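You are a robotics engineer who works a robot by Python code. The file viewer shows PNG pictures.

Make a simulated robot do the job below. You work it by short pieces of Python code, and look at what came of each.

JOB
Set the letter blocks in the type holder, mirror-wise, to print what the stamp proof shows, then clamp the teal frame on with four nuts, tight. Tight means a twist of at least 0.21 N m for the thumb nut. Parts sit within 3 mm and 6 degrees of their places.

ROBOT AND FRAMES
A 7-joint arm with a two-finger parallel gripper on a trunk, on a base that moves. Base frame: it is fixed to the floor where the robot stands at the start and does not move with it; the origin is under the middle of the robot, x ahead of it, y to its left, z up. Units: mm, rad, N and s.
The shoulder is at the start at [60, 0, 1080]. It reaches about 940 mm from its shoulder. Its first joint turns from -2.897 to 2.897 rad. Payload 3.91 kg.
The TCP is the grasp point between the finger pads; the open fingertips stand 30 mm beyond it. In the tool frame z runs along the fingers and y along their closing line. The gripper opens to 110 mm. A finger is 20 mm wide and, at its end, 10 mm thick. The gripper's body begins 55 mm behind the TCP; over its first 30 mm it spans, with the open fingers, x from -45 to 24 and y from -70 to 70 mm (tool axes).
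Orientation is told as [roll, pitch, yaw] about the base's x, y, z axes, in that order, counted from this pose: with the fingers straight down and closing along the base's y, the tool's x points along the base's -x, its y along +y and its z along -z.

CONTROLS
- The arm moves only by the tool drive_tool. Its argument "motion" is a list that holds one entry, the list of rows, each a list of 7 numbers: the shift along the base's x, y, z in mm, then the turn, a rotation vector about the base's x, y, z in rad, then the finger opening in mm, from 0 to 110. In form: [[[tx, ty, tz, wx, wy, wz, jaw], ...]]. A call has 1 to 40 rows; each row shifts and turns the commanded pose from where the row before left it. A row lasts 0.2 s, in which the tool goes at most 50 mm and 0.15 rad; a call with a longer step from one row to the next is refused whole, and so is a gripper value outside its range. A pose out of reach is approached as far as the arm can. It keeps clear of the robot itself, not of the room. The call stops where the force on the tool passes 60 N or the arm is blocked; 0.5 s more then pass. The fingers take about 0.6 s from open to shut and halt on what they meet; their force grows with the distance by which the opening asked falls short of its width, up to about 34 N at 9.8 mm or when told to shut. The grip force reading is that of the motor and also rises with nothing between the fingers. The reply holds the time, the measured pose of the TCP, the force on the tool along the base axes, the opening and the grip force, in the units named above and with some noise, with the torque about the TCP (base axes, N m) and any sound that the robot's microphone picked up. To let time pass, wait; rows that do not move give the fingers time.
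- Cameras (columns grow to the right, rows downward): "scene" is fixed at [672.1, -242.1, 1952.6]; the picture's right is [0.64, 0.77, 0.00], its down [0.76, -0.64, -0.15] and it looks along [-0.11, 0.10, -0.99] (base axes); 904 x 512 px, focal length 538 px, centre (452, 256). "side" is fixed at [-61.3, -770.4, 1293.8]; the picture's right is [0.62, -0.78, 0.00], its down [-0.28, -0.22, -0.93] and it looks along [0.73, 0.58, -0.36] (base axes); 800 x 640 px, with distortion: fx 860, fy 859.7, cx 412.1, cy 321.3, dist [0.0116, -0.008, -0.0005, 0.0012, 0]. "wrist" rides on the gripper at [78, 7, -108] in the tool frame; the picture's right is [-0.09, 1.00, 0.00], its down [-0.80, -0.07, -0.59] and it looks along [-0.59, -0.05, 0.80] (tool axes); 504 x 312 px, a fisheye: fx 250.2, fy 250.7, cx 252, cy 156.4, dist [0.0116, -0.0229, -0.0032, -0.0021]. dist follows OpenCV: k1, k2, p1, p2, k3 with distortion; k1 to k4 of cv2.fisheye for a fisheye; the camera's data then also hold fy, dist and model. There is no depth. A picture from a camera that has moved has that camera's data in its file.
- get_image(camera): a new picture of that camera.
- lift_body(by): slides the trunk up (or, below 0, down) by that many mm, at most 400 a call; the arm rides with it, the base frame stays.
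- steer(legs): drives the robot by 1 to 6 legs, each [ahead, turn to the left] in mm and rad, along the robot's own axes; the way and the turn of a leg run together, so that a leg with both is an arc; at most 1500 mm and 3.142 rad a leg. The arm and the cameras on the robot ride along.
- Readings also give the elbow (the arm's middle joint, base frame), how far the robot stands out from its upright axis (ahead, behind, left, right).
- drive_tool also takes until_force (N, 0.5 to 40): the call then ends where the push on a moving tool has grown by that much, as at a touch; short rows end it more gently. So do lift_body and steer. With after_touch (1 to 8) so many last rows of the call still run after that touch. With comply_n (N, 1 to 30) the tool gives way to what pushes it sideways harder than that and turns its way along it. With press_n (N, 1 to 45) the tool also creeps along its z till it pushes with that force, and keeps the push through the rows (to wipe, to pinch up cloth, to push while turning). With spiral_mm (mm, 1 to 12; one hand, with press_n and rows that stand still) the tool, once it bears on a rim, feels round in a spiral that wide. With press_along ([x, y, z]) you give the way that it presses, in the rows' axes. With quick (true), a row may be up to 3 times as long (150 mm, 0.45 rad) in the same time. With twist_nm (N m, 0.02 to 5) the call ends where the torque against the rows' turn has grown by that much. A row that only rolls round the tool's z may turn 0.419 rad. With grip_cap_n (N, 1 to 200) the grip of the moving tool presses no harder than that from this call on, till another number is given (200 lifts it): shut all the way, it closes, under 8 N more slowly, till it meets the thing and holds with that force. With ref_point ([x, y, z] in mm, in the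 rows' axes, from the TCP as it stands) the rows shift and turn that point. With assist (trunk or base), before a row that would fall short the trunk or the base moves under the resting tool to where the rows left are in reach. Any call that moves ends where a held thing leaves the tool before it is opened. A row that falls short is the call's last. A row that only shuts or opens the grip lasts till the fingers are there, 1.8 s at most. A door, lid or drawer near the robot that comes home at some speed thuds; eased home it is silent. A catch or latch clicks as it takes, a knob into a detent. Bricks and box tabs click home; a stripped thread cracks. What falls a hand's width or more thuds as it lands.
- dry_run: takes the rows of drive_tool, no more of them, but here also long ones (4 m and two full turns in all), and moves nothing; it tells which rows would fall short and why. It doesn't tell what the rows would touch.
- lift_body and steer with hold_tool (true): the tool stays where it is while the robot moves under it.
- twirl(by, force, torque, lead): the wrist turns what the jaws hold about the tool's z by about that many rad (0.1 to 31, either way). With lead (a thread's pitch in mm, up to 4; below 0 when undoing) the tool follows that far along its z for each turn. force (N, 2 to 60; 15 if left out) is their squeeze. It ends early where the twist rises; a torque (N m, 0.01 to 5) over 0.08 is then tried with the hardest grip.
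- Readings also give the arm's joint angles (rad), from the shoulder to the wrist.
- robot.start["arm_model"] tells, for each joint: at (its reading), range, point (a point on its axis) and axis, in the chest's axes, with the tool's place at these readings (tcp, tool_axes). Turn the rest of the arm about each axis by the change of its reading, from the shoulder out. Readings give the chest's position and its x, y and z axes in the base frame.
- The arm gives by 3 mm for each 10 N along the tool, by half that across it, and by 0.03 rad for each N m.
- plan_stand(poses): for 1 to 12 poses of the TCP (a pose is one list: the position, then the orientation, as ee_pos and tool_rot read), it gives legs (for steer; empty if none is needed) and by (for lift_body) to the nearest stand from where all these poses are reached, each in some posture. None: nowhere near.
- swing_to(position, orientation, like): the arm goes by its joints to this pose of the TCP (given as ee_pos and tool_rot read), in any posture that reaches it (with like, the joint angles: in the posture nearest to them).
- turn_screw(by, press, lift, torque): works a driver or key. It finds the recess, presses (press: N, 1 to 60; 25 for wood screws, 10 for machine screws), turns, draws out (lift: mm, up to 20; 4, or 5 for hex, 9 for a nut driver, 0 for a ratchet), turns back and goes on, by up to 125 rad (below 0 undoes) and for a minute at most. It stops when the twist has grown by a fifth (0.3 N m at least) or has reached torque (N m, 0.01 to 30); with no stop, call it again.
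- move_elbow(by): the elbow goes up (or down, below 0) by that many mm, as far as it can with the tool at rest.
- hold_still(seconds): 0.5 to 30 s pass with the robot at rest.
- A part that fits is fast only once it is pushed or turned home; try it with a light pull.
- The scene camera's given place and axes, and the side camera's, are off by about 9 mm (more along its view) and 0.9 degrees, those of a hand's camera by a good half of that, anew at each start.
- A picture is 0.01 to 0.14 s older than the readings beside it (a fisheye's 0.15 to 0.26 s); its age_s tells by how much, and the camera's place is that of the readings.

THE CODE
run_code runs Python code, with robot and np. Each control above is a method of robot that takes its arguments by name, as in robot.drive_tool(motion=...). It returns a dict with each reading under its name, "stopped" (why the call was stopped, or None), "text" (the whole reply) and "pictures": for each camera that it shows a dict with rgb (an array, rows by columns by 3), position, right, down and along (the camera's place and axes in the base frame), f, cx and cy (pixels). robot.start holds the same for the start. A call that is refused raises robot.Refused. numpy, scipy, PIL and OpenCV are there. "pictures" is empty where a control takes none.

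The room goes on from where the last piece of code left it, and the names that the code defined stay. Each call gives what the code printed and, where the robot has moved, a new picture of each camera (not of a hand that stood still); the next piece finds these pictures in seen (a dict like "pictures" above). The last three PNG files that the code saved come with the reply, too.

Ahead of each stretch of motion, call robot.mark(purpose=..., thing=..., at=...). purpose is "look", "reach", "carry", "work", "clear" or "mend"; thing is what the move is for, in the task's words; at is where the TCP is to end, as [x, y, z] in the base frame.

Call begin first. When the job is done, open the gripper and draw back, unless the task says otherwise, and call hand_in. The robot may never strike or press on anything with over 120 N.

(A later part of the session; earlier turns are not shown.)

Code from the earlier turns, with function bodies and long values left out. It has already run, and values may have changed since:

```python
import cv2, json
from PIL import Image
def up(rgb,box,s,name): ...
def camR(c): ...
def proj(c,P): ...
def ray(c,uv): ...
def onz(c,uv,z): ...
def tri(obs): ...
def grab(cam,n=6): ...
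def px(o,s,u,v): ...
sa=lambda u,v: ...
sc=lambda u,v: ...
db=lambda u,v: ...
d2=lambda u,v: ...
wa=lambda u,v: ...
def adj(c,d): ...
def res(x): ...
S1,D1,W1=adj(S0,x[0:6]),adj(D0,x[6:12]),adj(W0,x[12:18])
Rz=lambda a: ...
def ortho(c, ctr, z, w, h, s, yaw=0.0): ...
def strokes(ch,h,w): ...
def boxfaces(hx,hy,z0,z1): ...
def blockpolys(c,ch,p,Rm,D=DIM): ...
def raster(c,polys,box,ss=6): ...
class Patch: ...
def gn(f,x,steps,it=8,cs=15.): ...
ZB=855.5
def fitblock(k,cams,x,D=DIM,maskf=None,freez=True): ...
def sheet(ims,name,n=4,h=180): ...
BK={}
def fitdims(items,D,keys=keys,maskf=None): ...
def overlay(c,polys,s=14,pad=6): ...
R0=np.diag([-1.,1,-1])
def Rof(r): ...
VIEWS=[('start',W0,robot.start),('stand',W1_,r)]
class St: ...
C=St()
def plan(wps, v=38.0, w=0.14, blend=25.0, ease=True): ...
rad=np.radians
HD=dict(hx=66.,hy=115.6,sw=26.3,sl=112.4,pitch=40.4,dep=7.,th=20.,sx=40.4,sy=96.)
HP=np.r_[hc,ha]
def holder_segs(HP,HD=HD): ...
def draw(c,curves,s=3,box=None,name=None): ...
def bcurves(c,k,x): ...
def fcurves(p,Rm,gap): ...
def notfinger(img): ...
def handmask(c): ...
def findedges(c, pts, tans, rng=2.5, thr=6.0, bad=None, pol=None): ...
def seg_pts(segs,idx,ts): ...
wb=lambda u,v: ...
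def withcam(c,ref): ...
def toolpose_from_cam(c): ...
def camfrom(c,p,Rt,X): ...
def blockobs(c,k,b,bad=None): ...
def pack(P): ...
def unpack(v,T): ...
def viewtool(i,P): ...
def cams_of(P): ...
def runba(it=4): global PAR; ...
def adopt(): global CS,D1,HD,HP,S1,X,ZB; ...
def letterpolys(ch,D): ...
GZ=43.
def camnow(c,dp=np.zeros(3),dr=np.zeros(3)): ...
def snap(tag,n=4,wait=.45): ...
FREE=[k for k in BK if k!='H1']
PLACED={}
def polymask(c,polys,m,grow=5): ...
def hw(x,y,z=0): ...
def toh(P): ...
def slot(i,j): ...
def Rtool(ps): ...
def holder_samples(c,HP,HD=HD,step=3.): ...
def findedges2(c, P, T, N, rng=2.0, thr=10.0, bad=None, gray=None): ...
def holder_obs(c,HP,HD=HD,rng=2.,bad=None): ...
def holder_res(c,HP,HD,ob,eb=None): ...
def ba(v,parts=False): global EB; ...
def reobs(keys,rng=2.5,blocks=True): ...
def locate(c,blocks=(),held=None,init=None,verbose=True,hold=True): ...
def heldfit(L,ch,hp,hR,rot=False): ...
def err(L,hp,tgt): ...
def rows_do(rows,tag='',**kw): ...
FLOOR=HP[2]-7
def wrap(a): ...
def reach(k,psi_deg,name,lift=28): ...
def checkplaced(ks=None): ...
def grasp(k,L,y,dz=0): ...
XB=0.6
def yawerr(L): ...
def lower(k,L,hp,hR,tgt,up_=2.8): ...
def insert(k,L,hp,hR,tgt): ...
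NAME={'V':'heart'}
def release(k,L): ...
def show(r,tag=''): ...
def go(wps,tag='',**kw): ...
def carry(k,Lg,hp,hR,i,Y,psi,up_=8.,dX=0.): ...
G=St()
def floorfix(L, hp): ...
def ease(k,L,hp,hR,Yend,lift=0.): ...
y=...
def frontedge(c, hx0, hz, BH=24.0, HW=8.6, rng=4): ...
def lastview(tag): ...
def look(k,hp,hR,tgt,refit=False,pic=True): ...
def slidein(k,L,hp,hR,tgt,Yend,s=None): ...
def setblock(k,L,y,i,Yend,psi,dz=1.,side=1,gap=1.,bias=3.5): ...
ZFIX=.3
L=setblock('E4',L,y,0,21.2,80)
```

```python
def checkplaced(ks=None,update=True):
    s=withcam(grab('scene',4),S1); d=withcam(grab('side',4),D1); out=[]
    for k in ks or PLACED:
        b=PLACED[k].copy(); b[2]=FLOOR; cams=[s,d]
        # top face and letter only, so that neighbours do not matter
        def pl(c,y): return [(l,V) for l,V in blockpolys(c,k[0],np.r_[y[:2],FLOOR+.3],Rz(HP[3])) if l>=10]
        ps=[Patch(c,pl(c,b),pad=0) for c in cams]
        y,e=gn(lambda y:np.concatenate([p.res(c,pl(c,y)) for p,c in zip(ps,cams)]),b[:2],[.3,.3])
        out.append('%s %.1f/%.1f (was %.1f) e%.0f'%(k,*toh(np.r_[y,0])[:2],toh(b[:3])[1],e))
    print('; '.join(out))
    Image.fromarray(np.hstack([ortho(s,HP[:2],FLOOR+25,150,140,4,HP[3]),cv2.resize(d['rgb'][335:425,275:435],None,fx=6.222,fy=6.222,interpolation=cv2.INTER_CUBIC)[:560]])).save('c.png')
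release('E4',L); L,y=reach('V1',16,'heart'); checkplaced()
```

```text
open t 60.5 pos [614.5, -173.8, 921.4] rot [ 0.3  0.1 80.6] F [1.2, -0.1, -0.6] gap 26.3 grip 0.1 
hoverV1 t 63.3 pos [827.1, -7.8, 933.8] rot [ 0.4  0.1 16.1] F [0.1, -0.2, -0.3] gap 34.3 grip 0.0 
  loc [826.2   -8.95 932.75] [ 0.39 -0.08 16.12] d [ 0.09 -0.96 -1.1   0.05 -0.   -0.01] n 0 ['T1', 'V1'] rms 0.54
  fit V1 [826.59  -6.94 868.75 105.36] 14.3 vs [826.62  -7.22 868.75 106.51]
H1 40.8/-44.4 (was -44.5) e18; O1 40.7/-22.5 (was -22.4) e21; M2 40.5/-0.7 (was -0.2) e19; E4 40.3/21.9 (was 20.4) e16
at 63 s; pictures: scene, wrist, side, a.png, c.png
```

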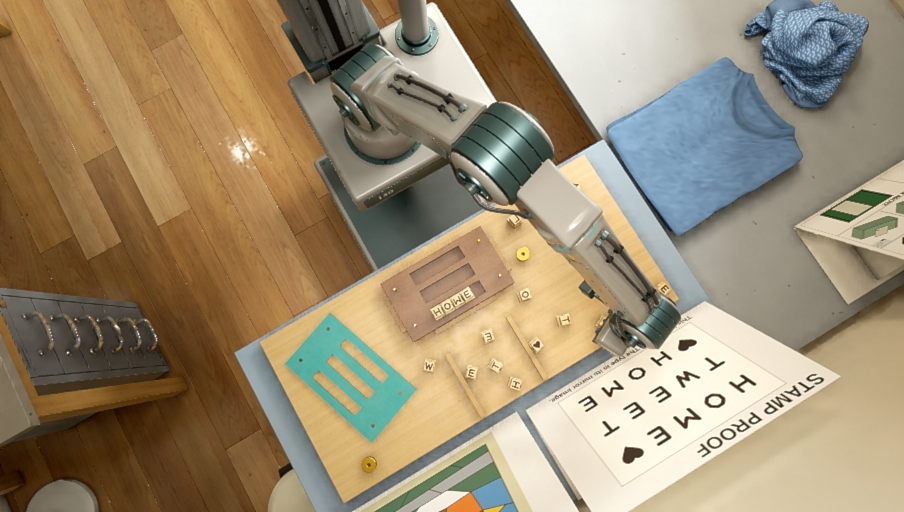

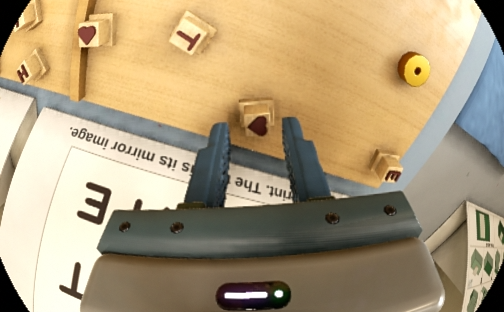

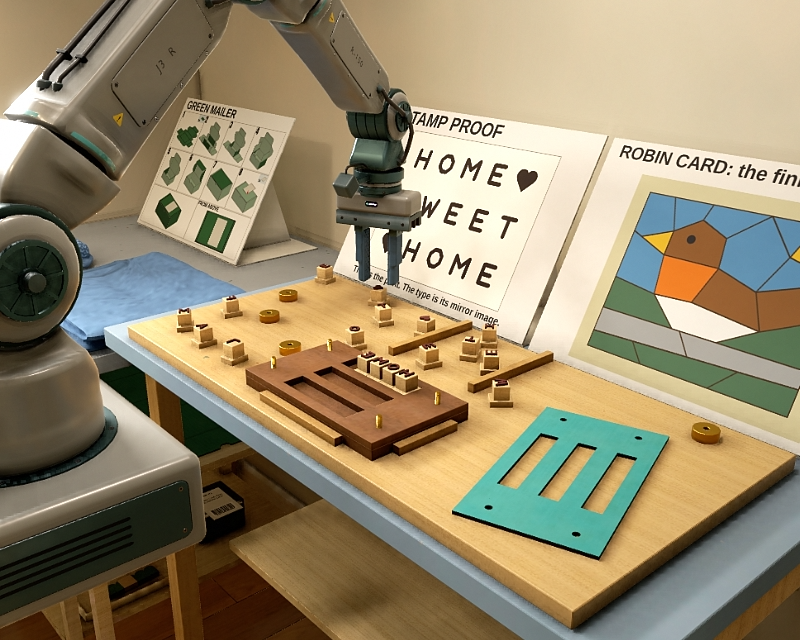

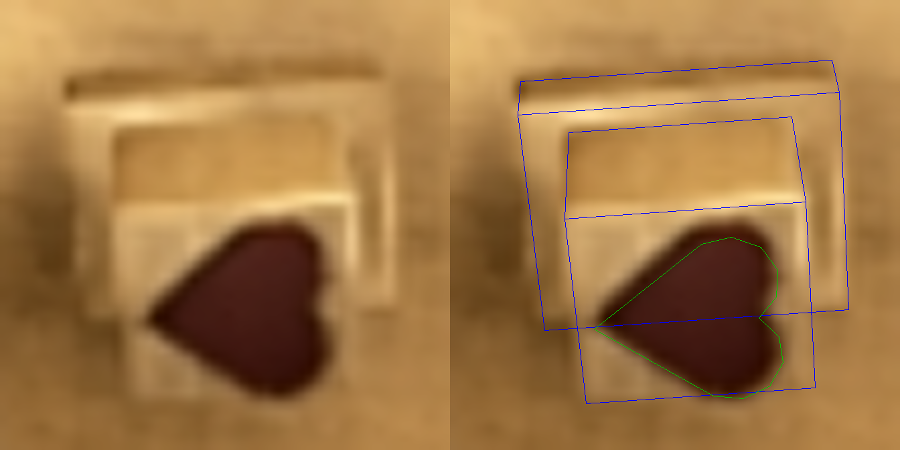

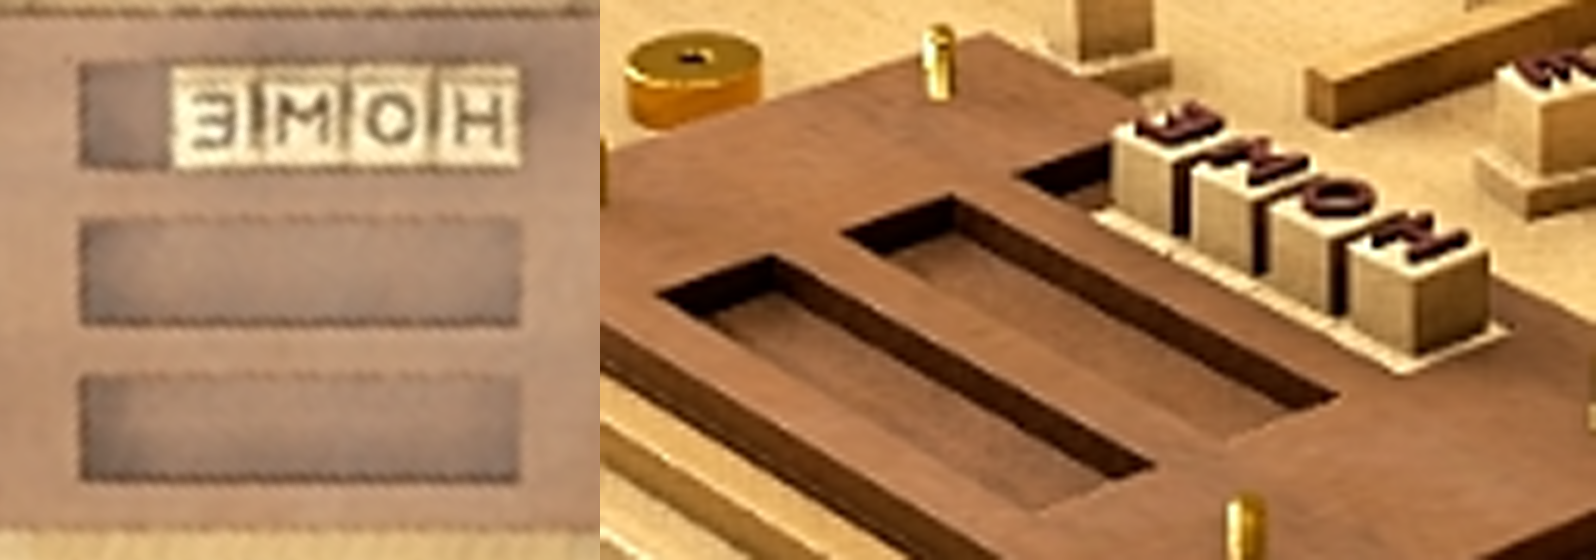

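```python
for k,Y in [('H1',-44.6),('O1',-22.5),('M2',-.7),('E4',21.9)]: PLACED[k][:2]=hw(HD['pitch'],Y)[:2]
def footedge(c,hx0,hz,HW=10.7,rng=3.5):
    ct=camfrom(c,np.zeros(3),np.eye(3),X); ys=np.arange(-10,10.1,1.)
    P=np.c_[np.full(len(ys),hx0+HW),ys,np.full(len(ys),hz)]; g=c['rgb'].astype(float); g=g[...,1]*1.5-g[...,2]*.5
    j,uv,n,gg=findedges2(ct,P,np.tile([0,1.,0],(len(ys),1)),np.tile([-1.,0,0],(len(ys),1)),rng,thr=8,gray=g)
    if len(j)<8: return None
    d=ray(ct,uv); Q_=ct['position']+d*((hz-ct['position'][2])/d[:,2])[:,None]
    return np.median(Q_[:,0])-HW,np.std(Q_[:,0]),np.degrees(np.polyfit(Q_[:,1],Q_[:,0],1)[0]),np.median(gg)
for tag,t in [('hover00',[-0.92,0.22,41.95]),('overO1',[0.69,-0.15,40.07]),('overM2',[.33,0,41.94])]: print(tag,t[0],np.array(footedge(lastview(tag),t[0],t[2])))
def tiltfix(L):
    z=L['R'][:,2]; w=np.cross(z,[0,0,-1.]); return w if np.linalg.norm(w)>rad(.25) else 0*w
def carry(k,Lg,hp,hR,i,Y,psi,up_=8.,dX=0.):
    ps=rad(psi)+wrap(HP[3]-np.arctan2((R0@hR)[1,0],(R0@hR)[0,0])-rad(psi))
    if abs(ps-rad(psi))>1:
        assert k[0] in 'HO'; hR[:]=hR@Rz(np.pi); ps=rad(psi)+wrap(ps+np.pi-rad(psi))
    tgt=hw((1-i)*HD['pitch'],Y); tg=tgt+[0,0,up_]-Rtool(ps)@hp
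    robot.mark(purpose='carry',thing='letter block '+NAME.get(k[0],k[0]),at=[float(a) for a in tg-[0,0,up_+7]])
    C.p=Lg['p'].copy(); C.yaw=Lg['yaw']; zt=HP[2]+32+hp[2]
    rows,end=plan([((*C.p[:2],zt),C.yaw,12),((*tg[:2],zt),ps,12),(tg+[0,0,7],ps,12)],v=34,blend=12)
    w=tiltfix(Lg); rows[1][3]+=w[0]; rows[1][4]+=w[1]
    rows+=[[0,0,-3,0,0,0,12],[0,0,-2,0,0,0,12],[0,0,-2,0,0,0,12]]
    r=rows_do(rows,'over'+k); assert not r['stopped']
    return look(k,hp,hR,tgt,refit=True)
Lg,hp,hR=grasp('V1',L,y,1.5); G.hp,G.hR=hp,hR
L=carry('V1',Lg,hp,hR,0,44.3+3,-100,up_=6.)
print('foot',np.array(footedge(L['cam'],hp[0],hp[2])),hp)
```

```text
hover00 -0.92 [-1.44  0.64 -0.96 17.67]
overO1 0.69 [ 0.04  0.17  1.07 59.58]
overM2 0.33 [ 1.08  0.11  0.03 55.31]
downV1 t 64.3 pos [828.0, -5.5, 914.8] rot [ 0.4  0.  16.2] F [0.7, 0.9, -0.8] gap 34.3 grip 0.1 
grip t 64.8 pos [828.1, -5.5, 914.7] rot [ 0.4  0.  16.2] F [-0.7, 1.1, -1.1] gap 17.4 grip 17.4 
  loc [826.4   -5.97 914.92] [ 0.4  -0.13 16.17] d [-1.69 -1.08 -0.2   0.05  0.   -0.  ] n 0 ['T1'] rms 0.12
  in hand [-0.72  0.03 45.87] 15.2
overV1 t 69.3 pos [618.5, -147.3, 939.8] rot [ -0.2   0.1 -99.8] F [-0.3, 0.0, -0.1] gap 17.4 grip 16.9 
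  loc [ 618.1  -147.97  942.79] [ -0.34  -0.02 -99.69] d [ 0.88 -0.68  1.58  0.04  0.06  0.1 ] n 145 ['T2', 'V2', 'E2'] rms 0.3
  in hand [-0.5  -0.12] 16.9 [ 1.2   0.73 -8.15 66.34]
  block-slot (across, along, up) [0.06 2.03 8.82] yaw 0.07
foot [ 0.79  0.19 -0.51 70.99] [ 0.65  0.   45.87]
at 69 s; pictures: scene, wrist, side, b.png
```

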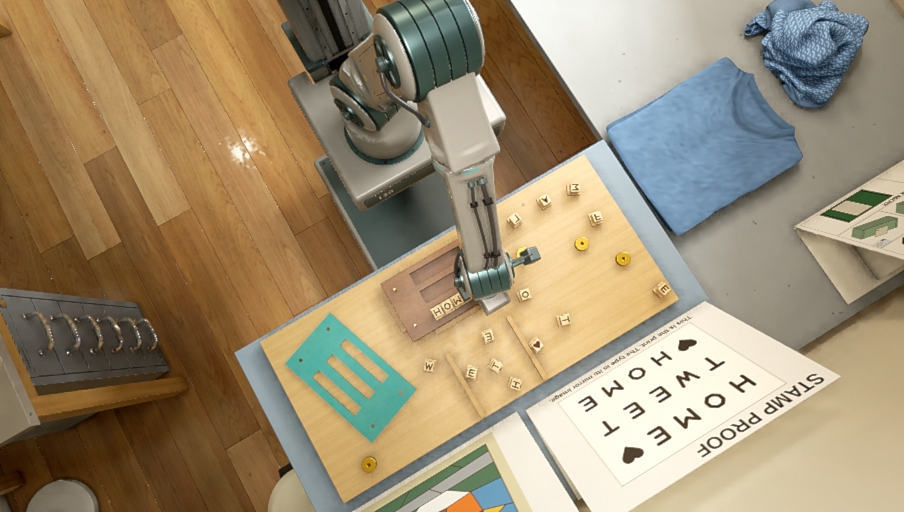

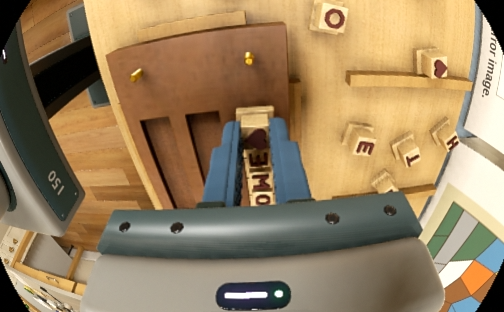

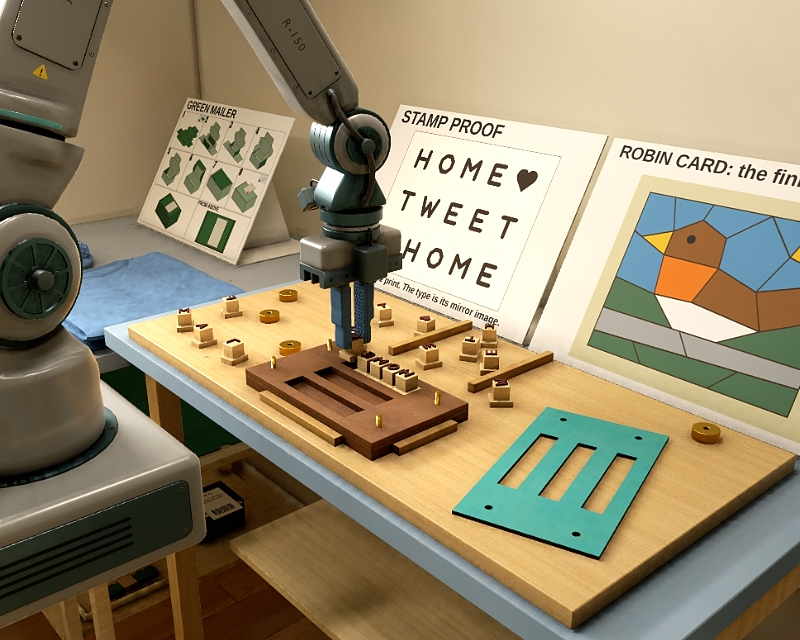

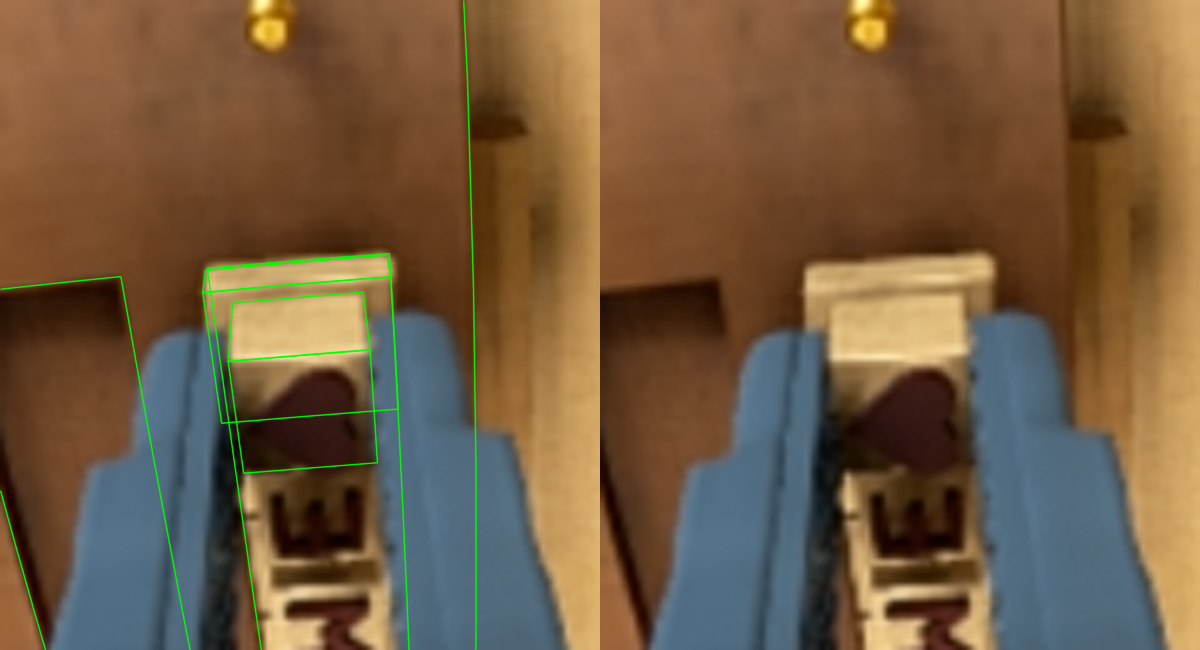

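```python
hp[0]=.75; tgt=hw(HD['pitch'],44.0)
L=lower('V1',L,hp,hR,tgt,up_=2.5)
if abs(L['err'][0])<2 and abs(L['err'][1])<1.6 and L['err'][2]>0: L=slidein('V1',L,hp,hR,tgt,44.0)
```

```text
rimV1 t 70.4 pos [617.2, -151.9, 933.0] rot [ -0.2  -0.1 -99.8] F [0.2, -1.2, 0.6] gap 17.4 grip 17.2 
  block-slot (across, along, up) [-0.5   0.34  0.2 ] yaw 0.09
inV1 t 71.9 pos [617.7, -152.9, 926.0] rot [ -0.2   0.1 -99.8] F [-1.1, -0.3, 1.2] gap 17.4 grip 16.5 
  block-slot (across, along, up) [-0.61  0.73 -5.75] yaw 0.09
at 72 s; pictures: scene, wrist, side, b.png
```

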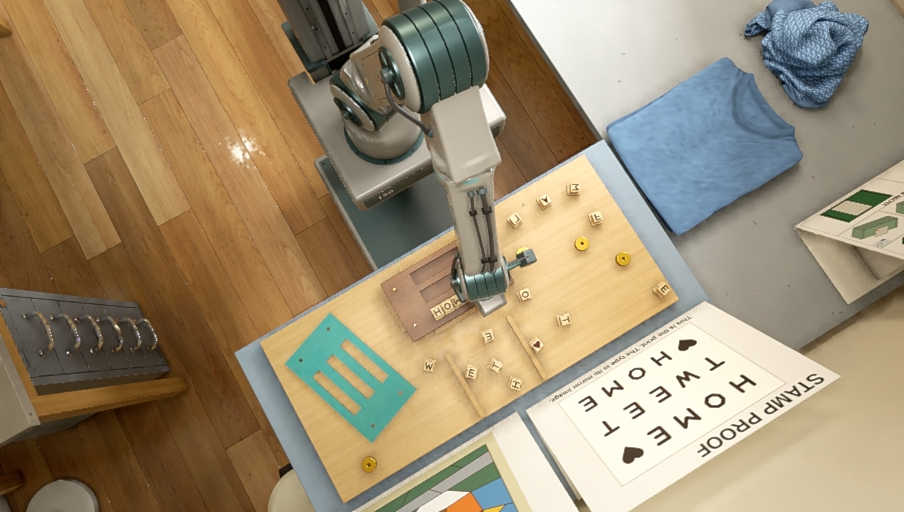

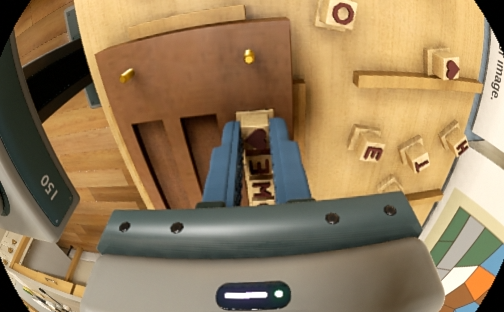

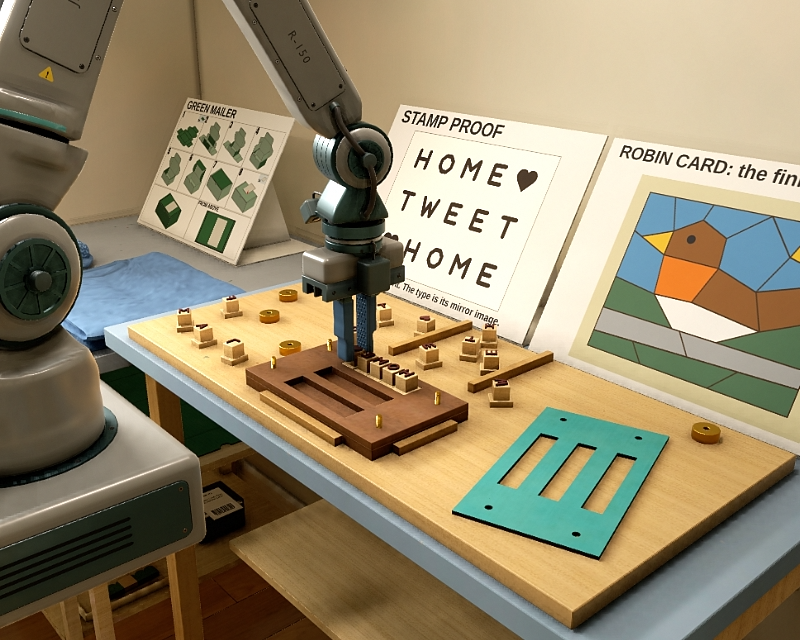

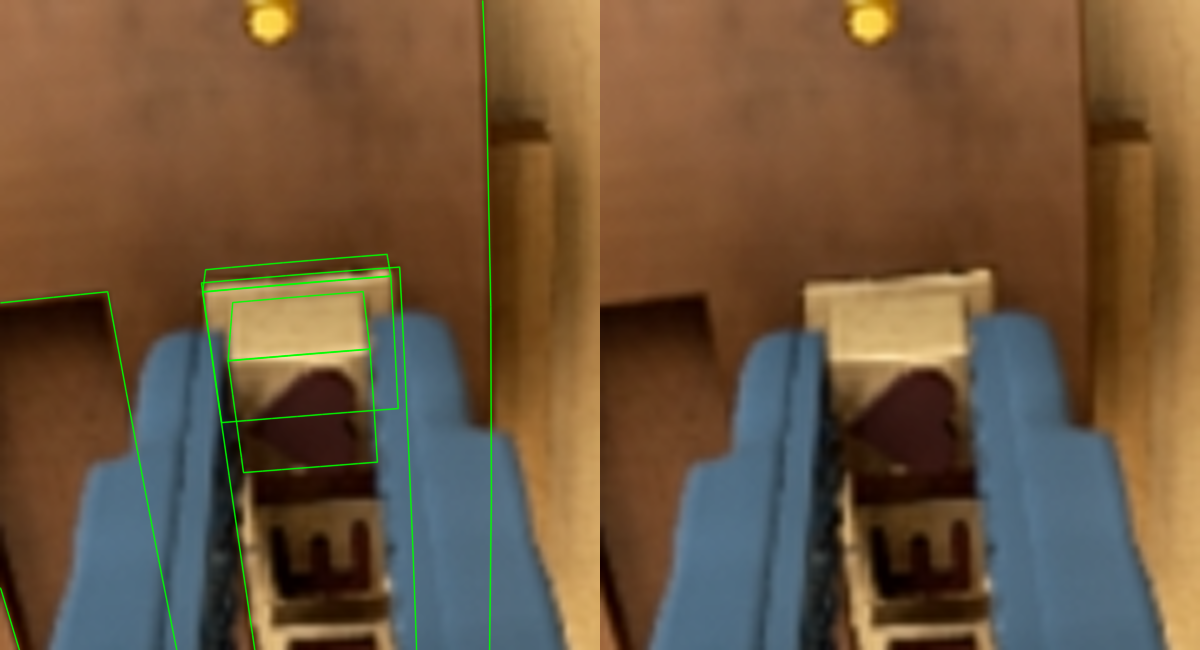

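```python
release('V1',L); L,y=reach('T2',-70,'T'); checkplaced()
```

```text
open t 72.5 pos [617.7, -152.6, 926.0] rot [ -0.2   0.1 -99.8] F [-0.5, -0.4, 0.0] gap 26.2 grip 0.0 
hoverT2 t 74.5 pos [752.0, -218.8, 935.1] rot [ -0.4   0.3 -70. ] F [-0.1, -0.5, 0.9] gap 34.4 grip 0.1 
  loc [ 751.81 -218.08  935.39] [ -0.56   0.28 -69.88] d [-1.07  0.83  0.91  0.04  0.07  0.02] n 149 ['T2', 'E2'] rms 0.36
  fit T2 [ 752.72 -221.33  868.75  200.24] 12.6 vs [ 751.95 -221.    868.75  200.12]
H1 40.7/-44.4 (was -44.6) e17; O1 40.7/-22.4 (was -22.5) e20; M2 40.6/-0.7 (was -0.7) e17; E4 40.6/22.0 (was 21.9) e18; V1 41.0/45.5 (was 44.7) e13
at 75 s; pictures: scene, wrist, side, a.png, c.png
```

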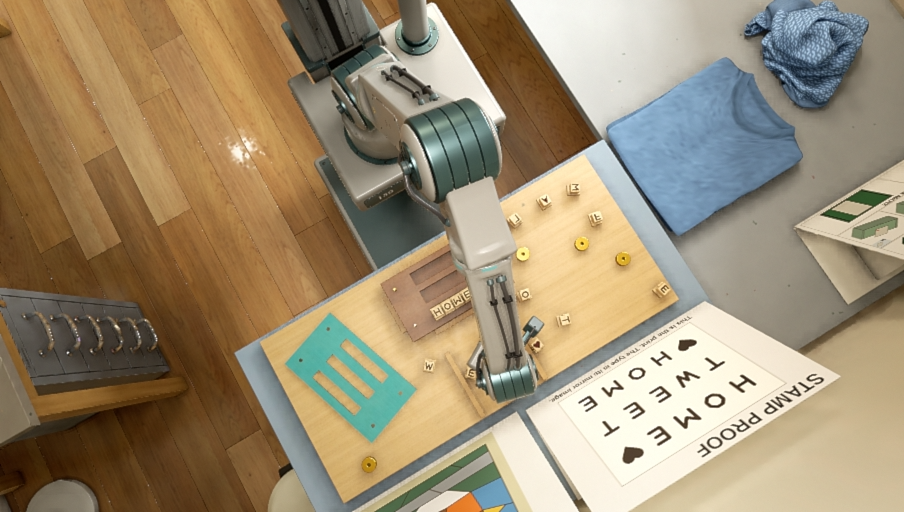

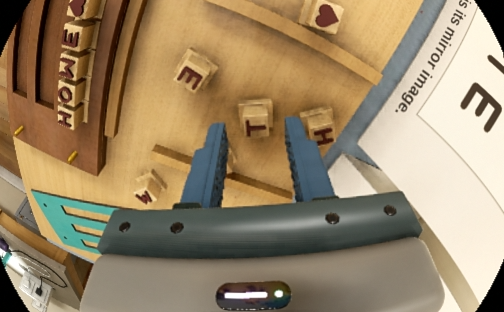

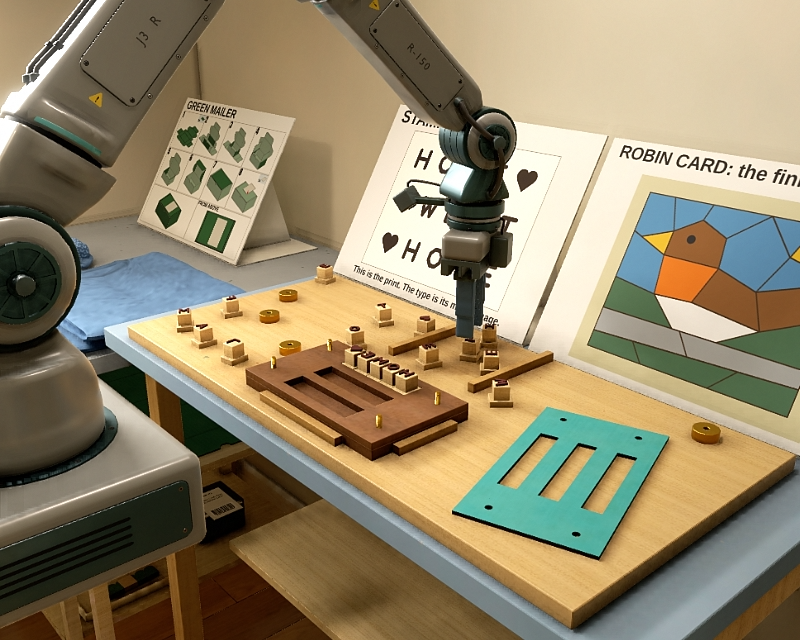

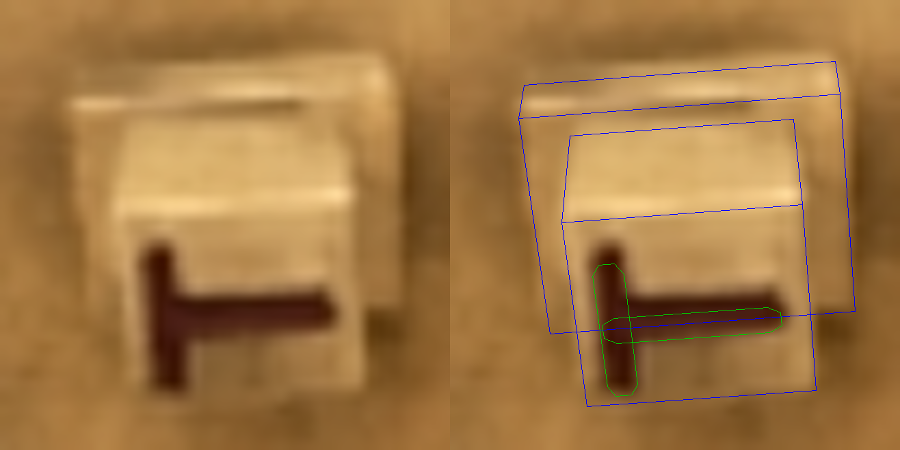

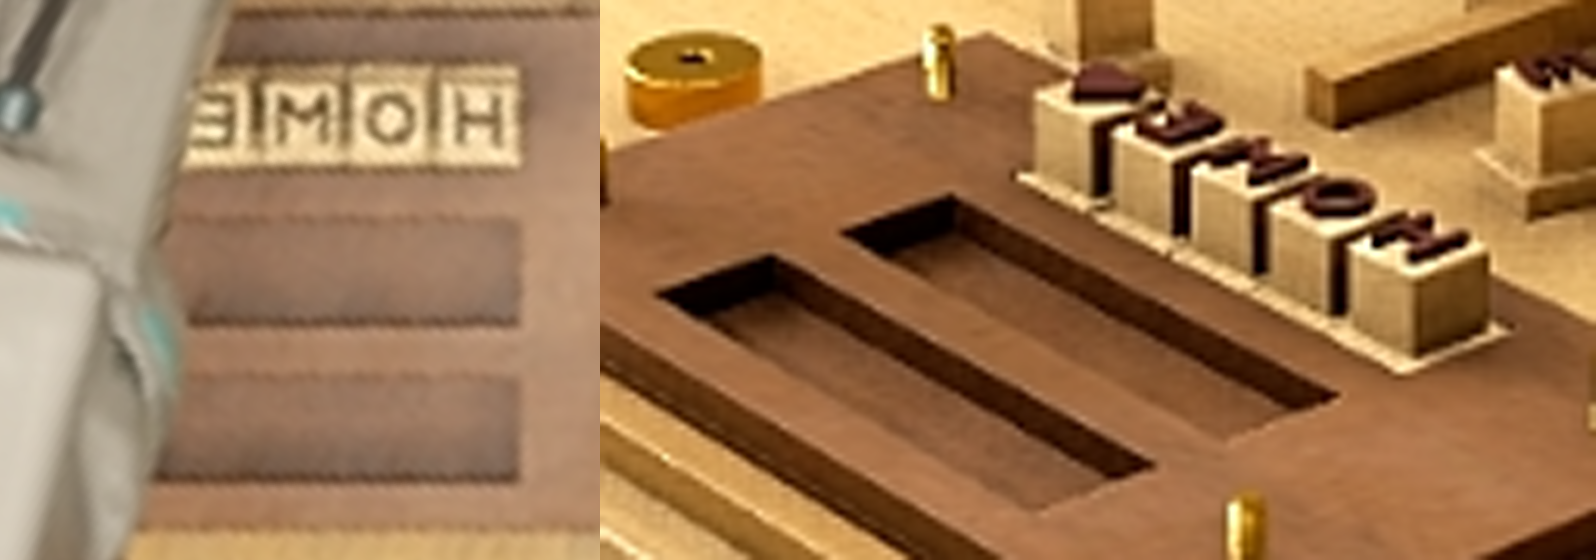

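```python
def look(k,hp,hR,tgt,refit=False,pic=True):
    c=snap('over'+k,3); L=locate(c,[q for q in FREE if np.linalg.norm(BK[q][:2]-HP[:2])<230],held=(hp,hR),verbose=refit)
    if refit:
        yy,e,im,pl=heldfit(L,k[0],hp,hR); fe=frontedge(c,yy[0]+.3,hp[2],HW=7.8,rng=3.5); fo=footedge(c,yy[0]+.3,hp[2])
        print('  in hand',yy,np.array(fe) if fe else None,np.array(fo) if fo else None)
        v=[(yy[0]+.4,1.)]
        if fe and fe[1]<.45: v.append((fe[0]-.2,1.))
        if fo and fo[1]<.45 and abs(fo[0]-yy[0])<2: v.append((fo[0],2.))
        v=np.array(v); hp[0]=v[:,0]@v[:,1]/v[:,1].sum(); hp[1]=0.
    e,b=err(L,hp,tgt); L['err']=e; L['b']=b; L['tgt']=tgt
    if pic:
        cur=[[p,q] for kk,n,p,q in holder_segs(HP) if kk!='floor']
        cur+=[np.vstack([V,V[:1]]) for l,V in blockpolys(L['cam'],'H',L['p']+L['R']@hp,L['R']@hR) if l<11]
        Image.fromarray(np.hstack([draw(L['cam'],cur,5,(195,55,315,185)),draw(c,[],5,(195,55,315,185))])).save('b.png')
    return L
def grasp(k,L,y,dz=0):
    ps=L['yaw']+wrap(2*((y[3]+BK[k][3])/2+np.pi/2-L['yaw']))/2
    C.p=L['p'].copy(); C.yaw=L['yaw']; tg=np.r_[y[:2],ZB+GZ+dz]
    rows,end=plan([((*tg[:2],tg[2]+16),ps,34),(tg,ps,34)],v=12,blend=6); w=tiltfix(L); rows[0][3]+=w[0]; rows[0][4]+=w[1]
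    r=rows_do(rows+[[0,0,0,0,0,0,34],[0,0,0,0,0,0,12]],'grip'+k); FREE.remove(k)
    c=snap('held'+k,3); Lg=locate(c,[q for q in FREE if np.linalg.norm(BK[q][:2]-y[:2])<130],verbose=False)
    hR=R0.T@Rz(np.pi/2 if np.cos(y[3]-Lg['yaw']-np.pi/2)>0 else -np.pi/2)
    hp=np.array([0,0,Lg['p'][2]-ZB-ZFIX]); hp[:2]=(Lg['R'].T@(y[:3]-Lg['p']))[:2]*[1,0]
    yy,e,im,pl=heldfit(Lg,k[0],hp,hR); hp[0]=yy[0]; print('  in hand',yy,hp[2].round(1),'tilt',np.degrees(Lg['e']))
    return Lg,hp,hR
L=setblock('T2',L,y,1,-44.6,80,dz=0.,gap=2.,bias=2.5)
```

```text
gripT2 t 76.3 pos [754.1, -224.3, 911.7] rot [  0.3  -0.1 -70. ] F [0.0, -0.2, 0.0] gap 17.2 grip 16.8 
  in hand [ 2.41 -0.21] 42.8 tilt [  0.36  -0.25 -69.91]
overT2 t 81.7 pos [562.7, -228.5, 936.1] rot [ 0.   0.3 79.8] F [0.3, -0.8, -0.2] gap 17.2 grip 16.2 
  loc [ 562.58 -228.55  938.03] [-0.05  0.07 79.93] d [-0.93  0.04  1.89  0.05 -0.03  0.05] n 124 ['E3', 'W'] rms 0.25
  in hand [ 3.22 -0.18] [ 3.85  1.28 15.74 19.26] None
  block-slot (across, along, up) [-0.84 -1.7   7.18] yaw -0.31
rimT2 t 82.6 pos [563.2, -229.0, 932.1] rot [ 0.1  0.2 80.4] F [0.7, 0.4, -0.6] gap 17.2 grip 16.2 
  block-slot (across, along, up) [-0.    0.19  3.71] yaw 0.16
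inT2 t 84.3 pos [562.6, -230.8, 923.3] rot [ 0.1  0.2 80.4] F [-1.7, 0.6, 6.2] gap 17.2 grip 16.9 
  block-slot (across, along, up) [ 0.14 -0.33 -7.44] yaw 0.15
at 84 s; pictures: scene, wrist, side, b.png
```

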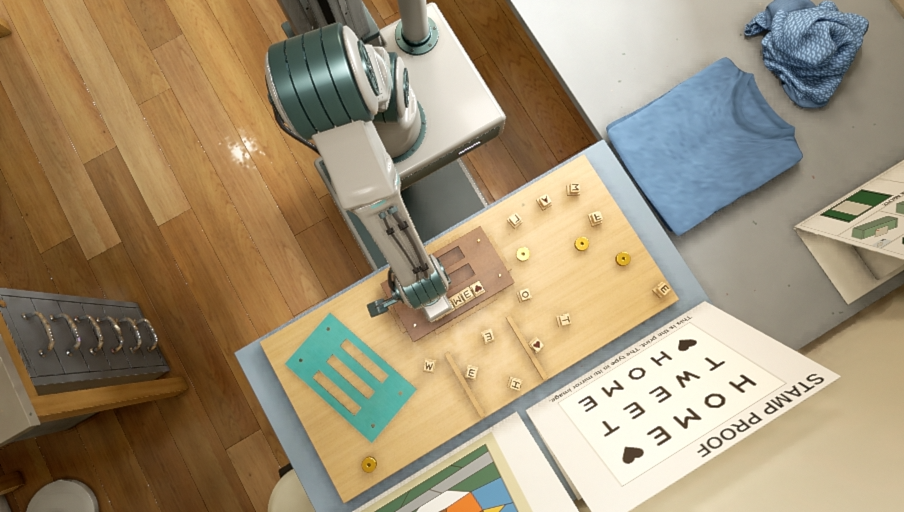

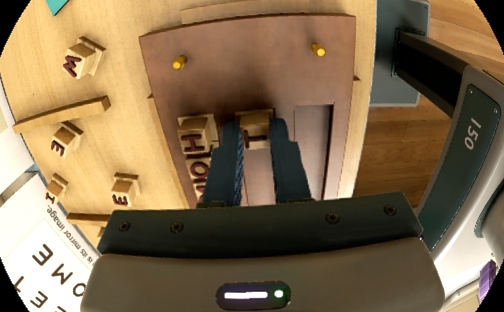

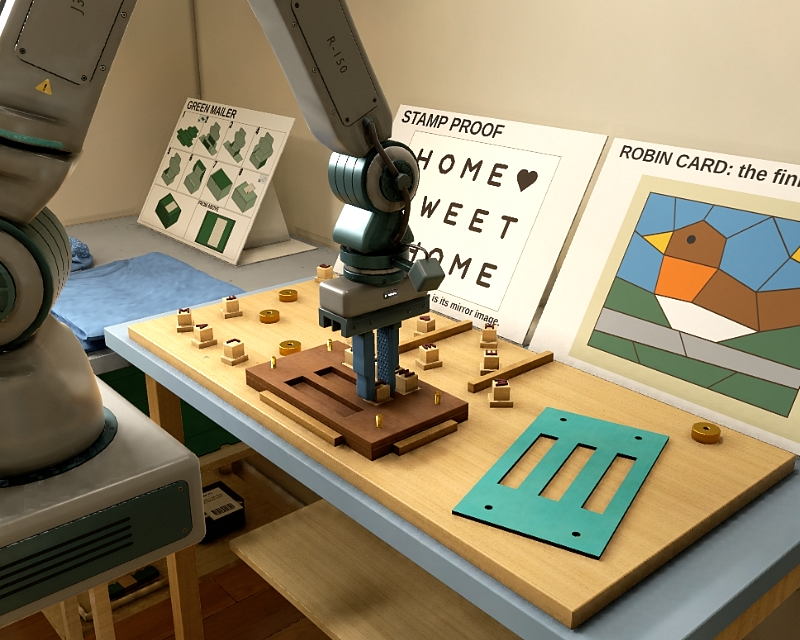

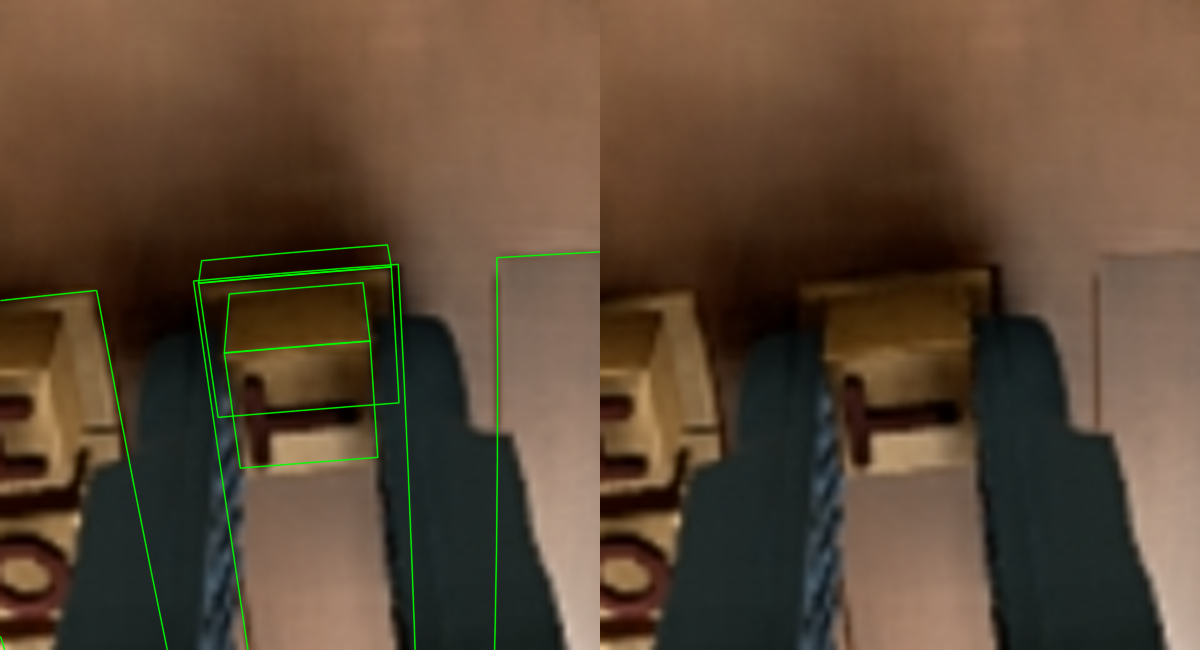

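```python
release('T2',L); L,y=reach('W',40,'W'); checkplaced(['V1','T2'])
L=setblock('W',L,y,1,-22.6,-100,dz=0.5,gap=1.3)
```

```text
open t 85.3 pos [562.7, -230.8, 923.3] rot [ 0.1  0.2 80.4] F [1.2, -0.1, -0.3] gap 26.3 grip 0.2 
hoverW t 87.4 pos [667.7, -319.8, 934.7] rot [ 0.1  0.2 39.8] F [0.4, 0.2, -0.1] gap 34.1 grip 0.0 
  loc [ 668.55 -318.84  937.61] [ 0.09 -0.12 39.66] d [-2.15 -0.02  2.24  0.05  0.05 -0.08] n 226 ['W'] rms 0.2
  fit W [ 669.64 -318.93  868.75  129.47] 16.8 vs [ 669.7  -318.81  868.75  129.81]
V1 40.7/45.3 (was 44.7) e16; T2 0.9/-44.0 (was -44.9) e14
gripW t 89.0 pos [670.1, -320.6, 908.4] rot [ 0.1  0.2 39.8] F [0.0, 0.2, 0.3] gap 17.2 grip 17.4 
  in hand [ 0.58 -0.1 ] 39.3 tilt [ 0.1  -0.03 39.79]
overW t 94.3 pos [566.7, -211.0, 934.6] rot [  0.2   0.1 -99.9] F [0.7, 0.1, 1.1] gap 17.2 grip 16.8 
  loc [ 567.11 -209.87  934.87] [ -0.    -0.09 -99.79] d [1.36 0.61 1.04 0.03 0.09 0.03] n 162 ['E2', 'E3'] rms 0.32
  in hand [ 0.2  -0.22] [ 1.59  1.23 -0.55 52.74] [ 1.24  0.15 -0.07 83.83]
  block-slot (across, along, up) [ 0.44 -0.89  7.43] yaw -0.03
rimW t 95.2 pos [564.8, -211.2, 929.0] rot [  0.3   0.1 -99.9] F [0.7, 0.2, -0.7] gap 17.2 grip 17.2 
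  block-slot (across, along, up) [-0.34 -0.08  4.07] yaw -0.08
inW t 97.0 pos [566.5, -213.1, 919.7] rot [  0.2   0.1 -99.8] F [0.7, 0.5, 0.7] gap 17.2 grip 16.6 
  block-slot (across, along, up) [ 0.17 -0.51 -6.7 ] yaw 0.02
at 97 s; pictures: scene, wrist, side, a.png, c.png, b.png
```

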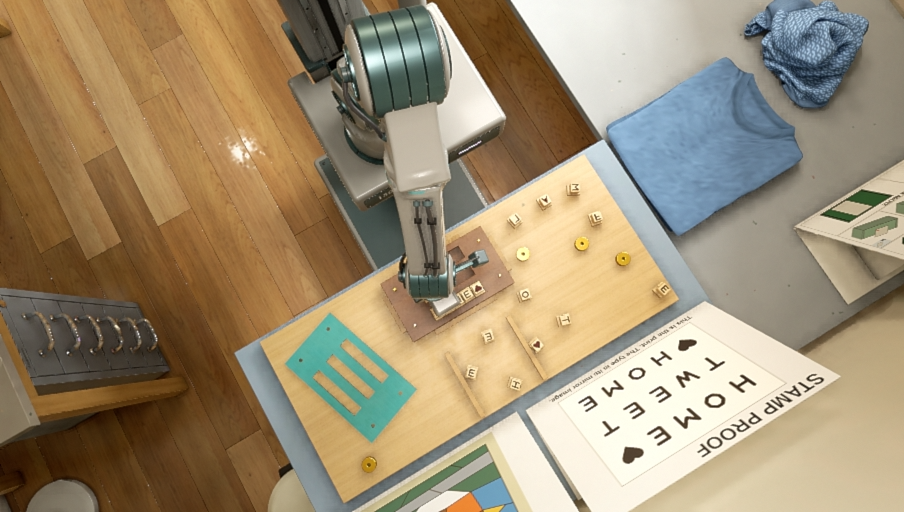

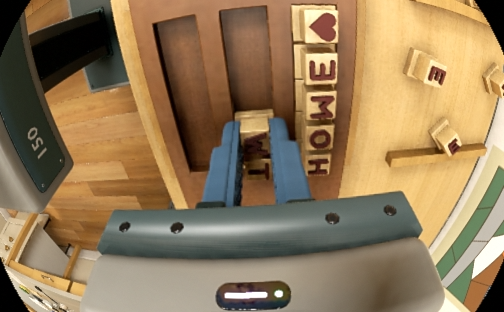

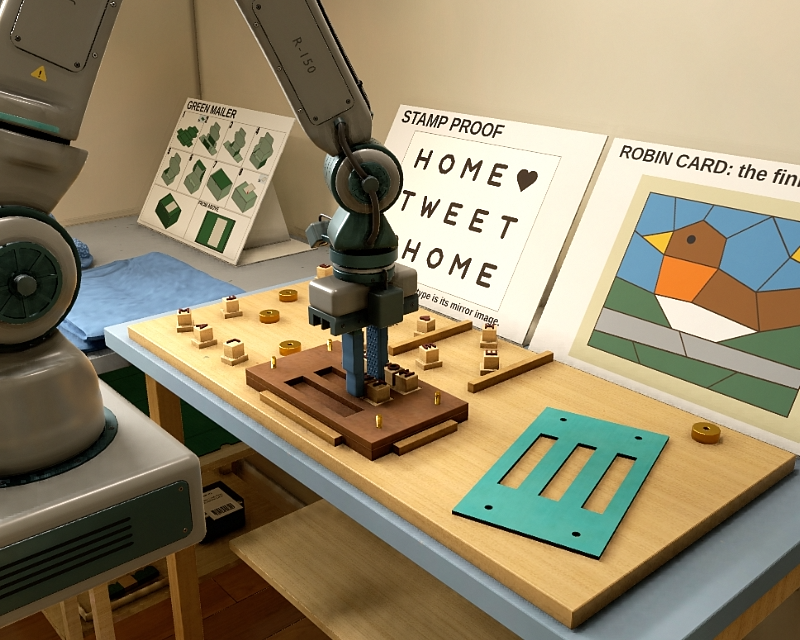

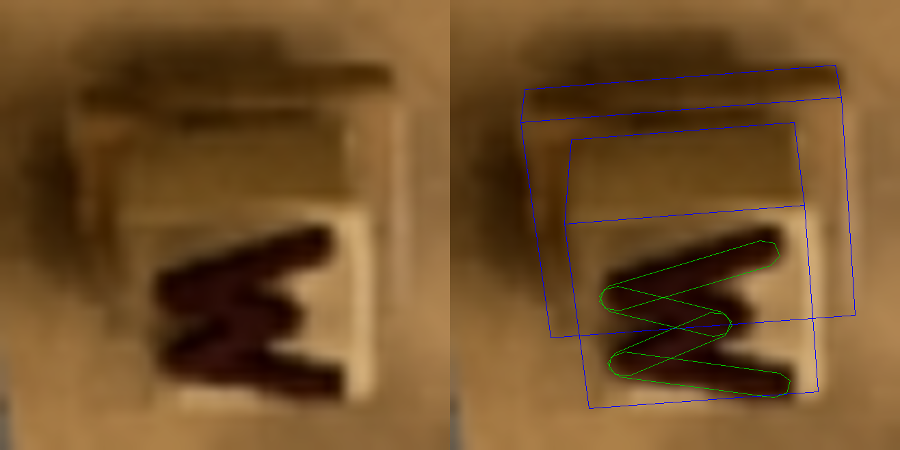

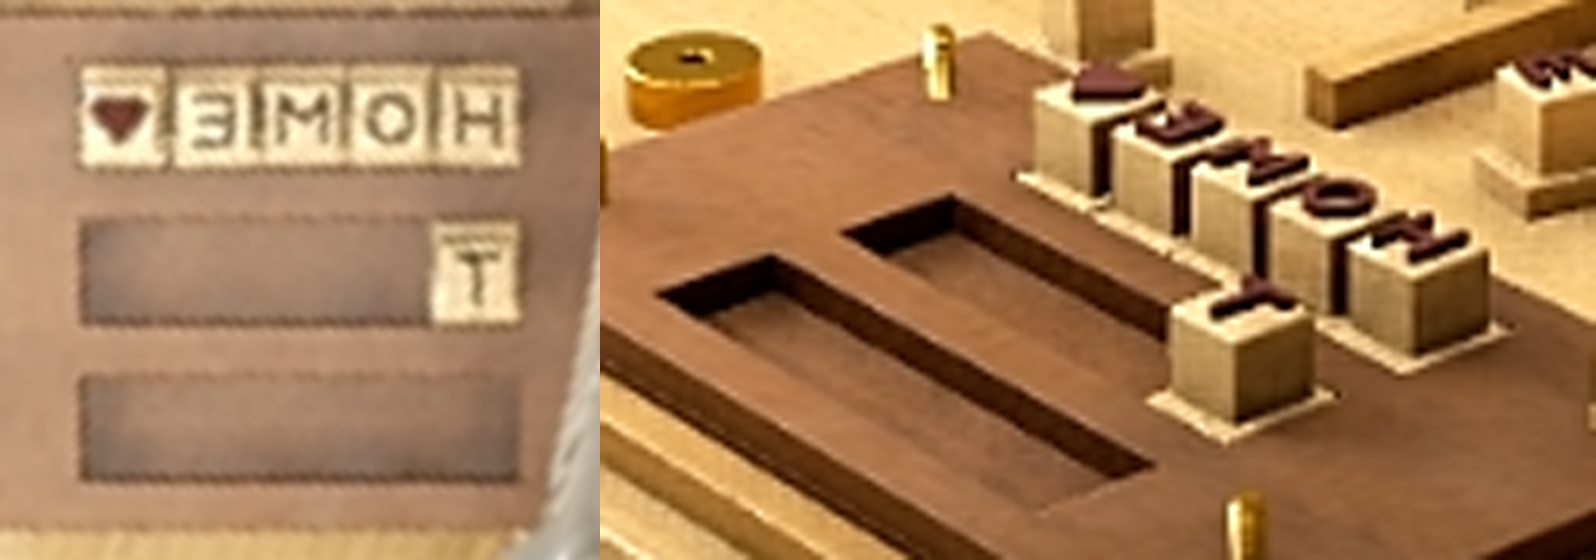

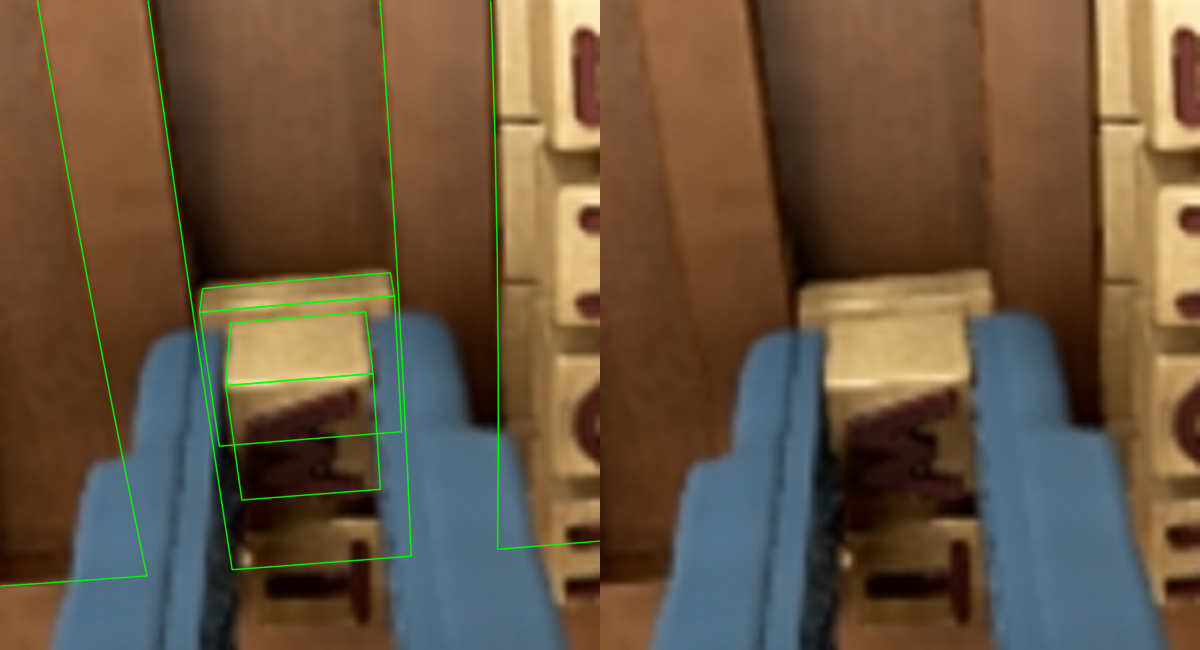

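```python
release('W',L); L,y=reach('E1',1,'E',lift=30); checkplaced(['T2','W'])
L=setblock('E1',L,y,1,-0.9,80,dz=1.,gap=1.5)
```

```text
open t 97.8 pos [565.9, -212.4, 918.8] rot [  0.2   0.1 -99.8] F [-0.5, -0.2, 0.5] gap 26.1 grip 0.0 
hoverE1 t 101.5 pos [850.4, 122.2, 935.2] rot [0.1 0.3 1.1] F [0.2, -0.9, 0.1] gap 33.9 grip 0.0 
  loc [850.32 122.28 934.86] [0.09 0.13 1.04] d [-0.86 -0.41 -0.46  0.05  0.    0.  ] n 0 ['E1'] rms 0.08
  fit E1 [851.47 124.21 868.75 -87.93] 17.2 vs [851.49 124.17 868.75 -88.83]
T2 0.8/-44.4 (was -44.9) e15; W 0.8/-22.6 (was -23.1) e17
gripE1 t 103.1 pos [851.0, 127.0, 913.7] rot [-0.1  0.4  1.5] F [-1.1, 0.1, 0.6] gap 17.1 grip 17.0 
  in hand [-2.33 -0.26] 45.0 tilt [0.04 0.23 1.5 ]
overE1 t 107.4 pos [570.1, -191.1, 938.0] rot [ 0.1  0.5 80.4] F [-0.8, -1.4, 0.3] gap 17.2 grip 17.1 
  loc [ 569.86 -189.19  938.65] [ 0.07  0.21 80.41] d [-0.04 -0.21  0.08  0.02 -0.02  0.04] n 153 ['E2', 'E3'] rms 0.27
  in hand [-0.57  0.08] [ 0.29  0.18 -1.76 29.51] [-0.85  0.97  6.9  21.15]
  block-slot (across, along, up) [-0.41 -2.84  5.51] yaw 0.17
rimE1 t 108.1 pos [570.8, -188.9, 936.2] rot [ 0.2  0.5 80.4] F [0.2, 0.5, -0.6] gap 17.2 grip 17.4 
  block-slot (across, along, up) [ 1.22 -0.7   3.61] yaw 0.14
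inE1 t 109.9 pos [570.4, -189.7, 924.7] rot [ 0.1  0.4 80.3] F [0.2, -0.4, -0.1] gap 17.2 grip 17.0 
  block-slot (across, along, up) [ 0.2   0.6  -6.45] yaw 0.12
at 110 s; pictures: scene, wrist, side, a.png, c.png, b.png
```

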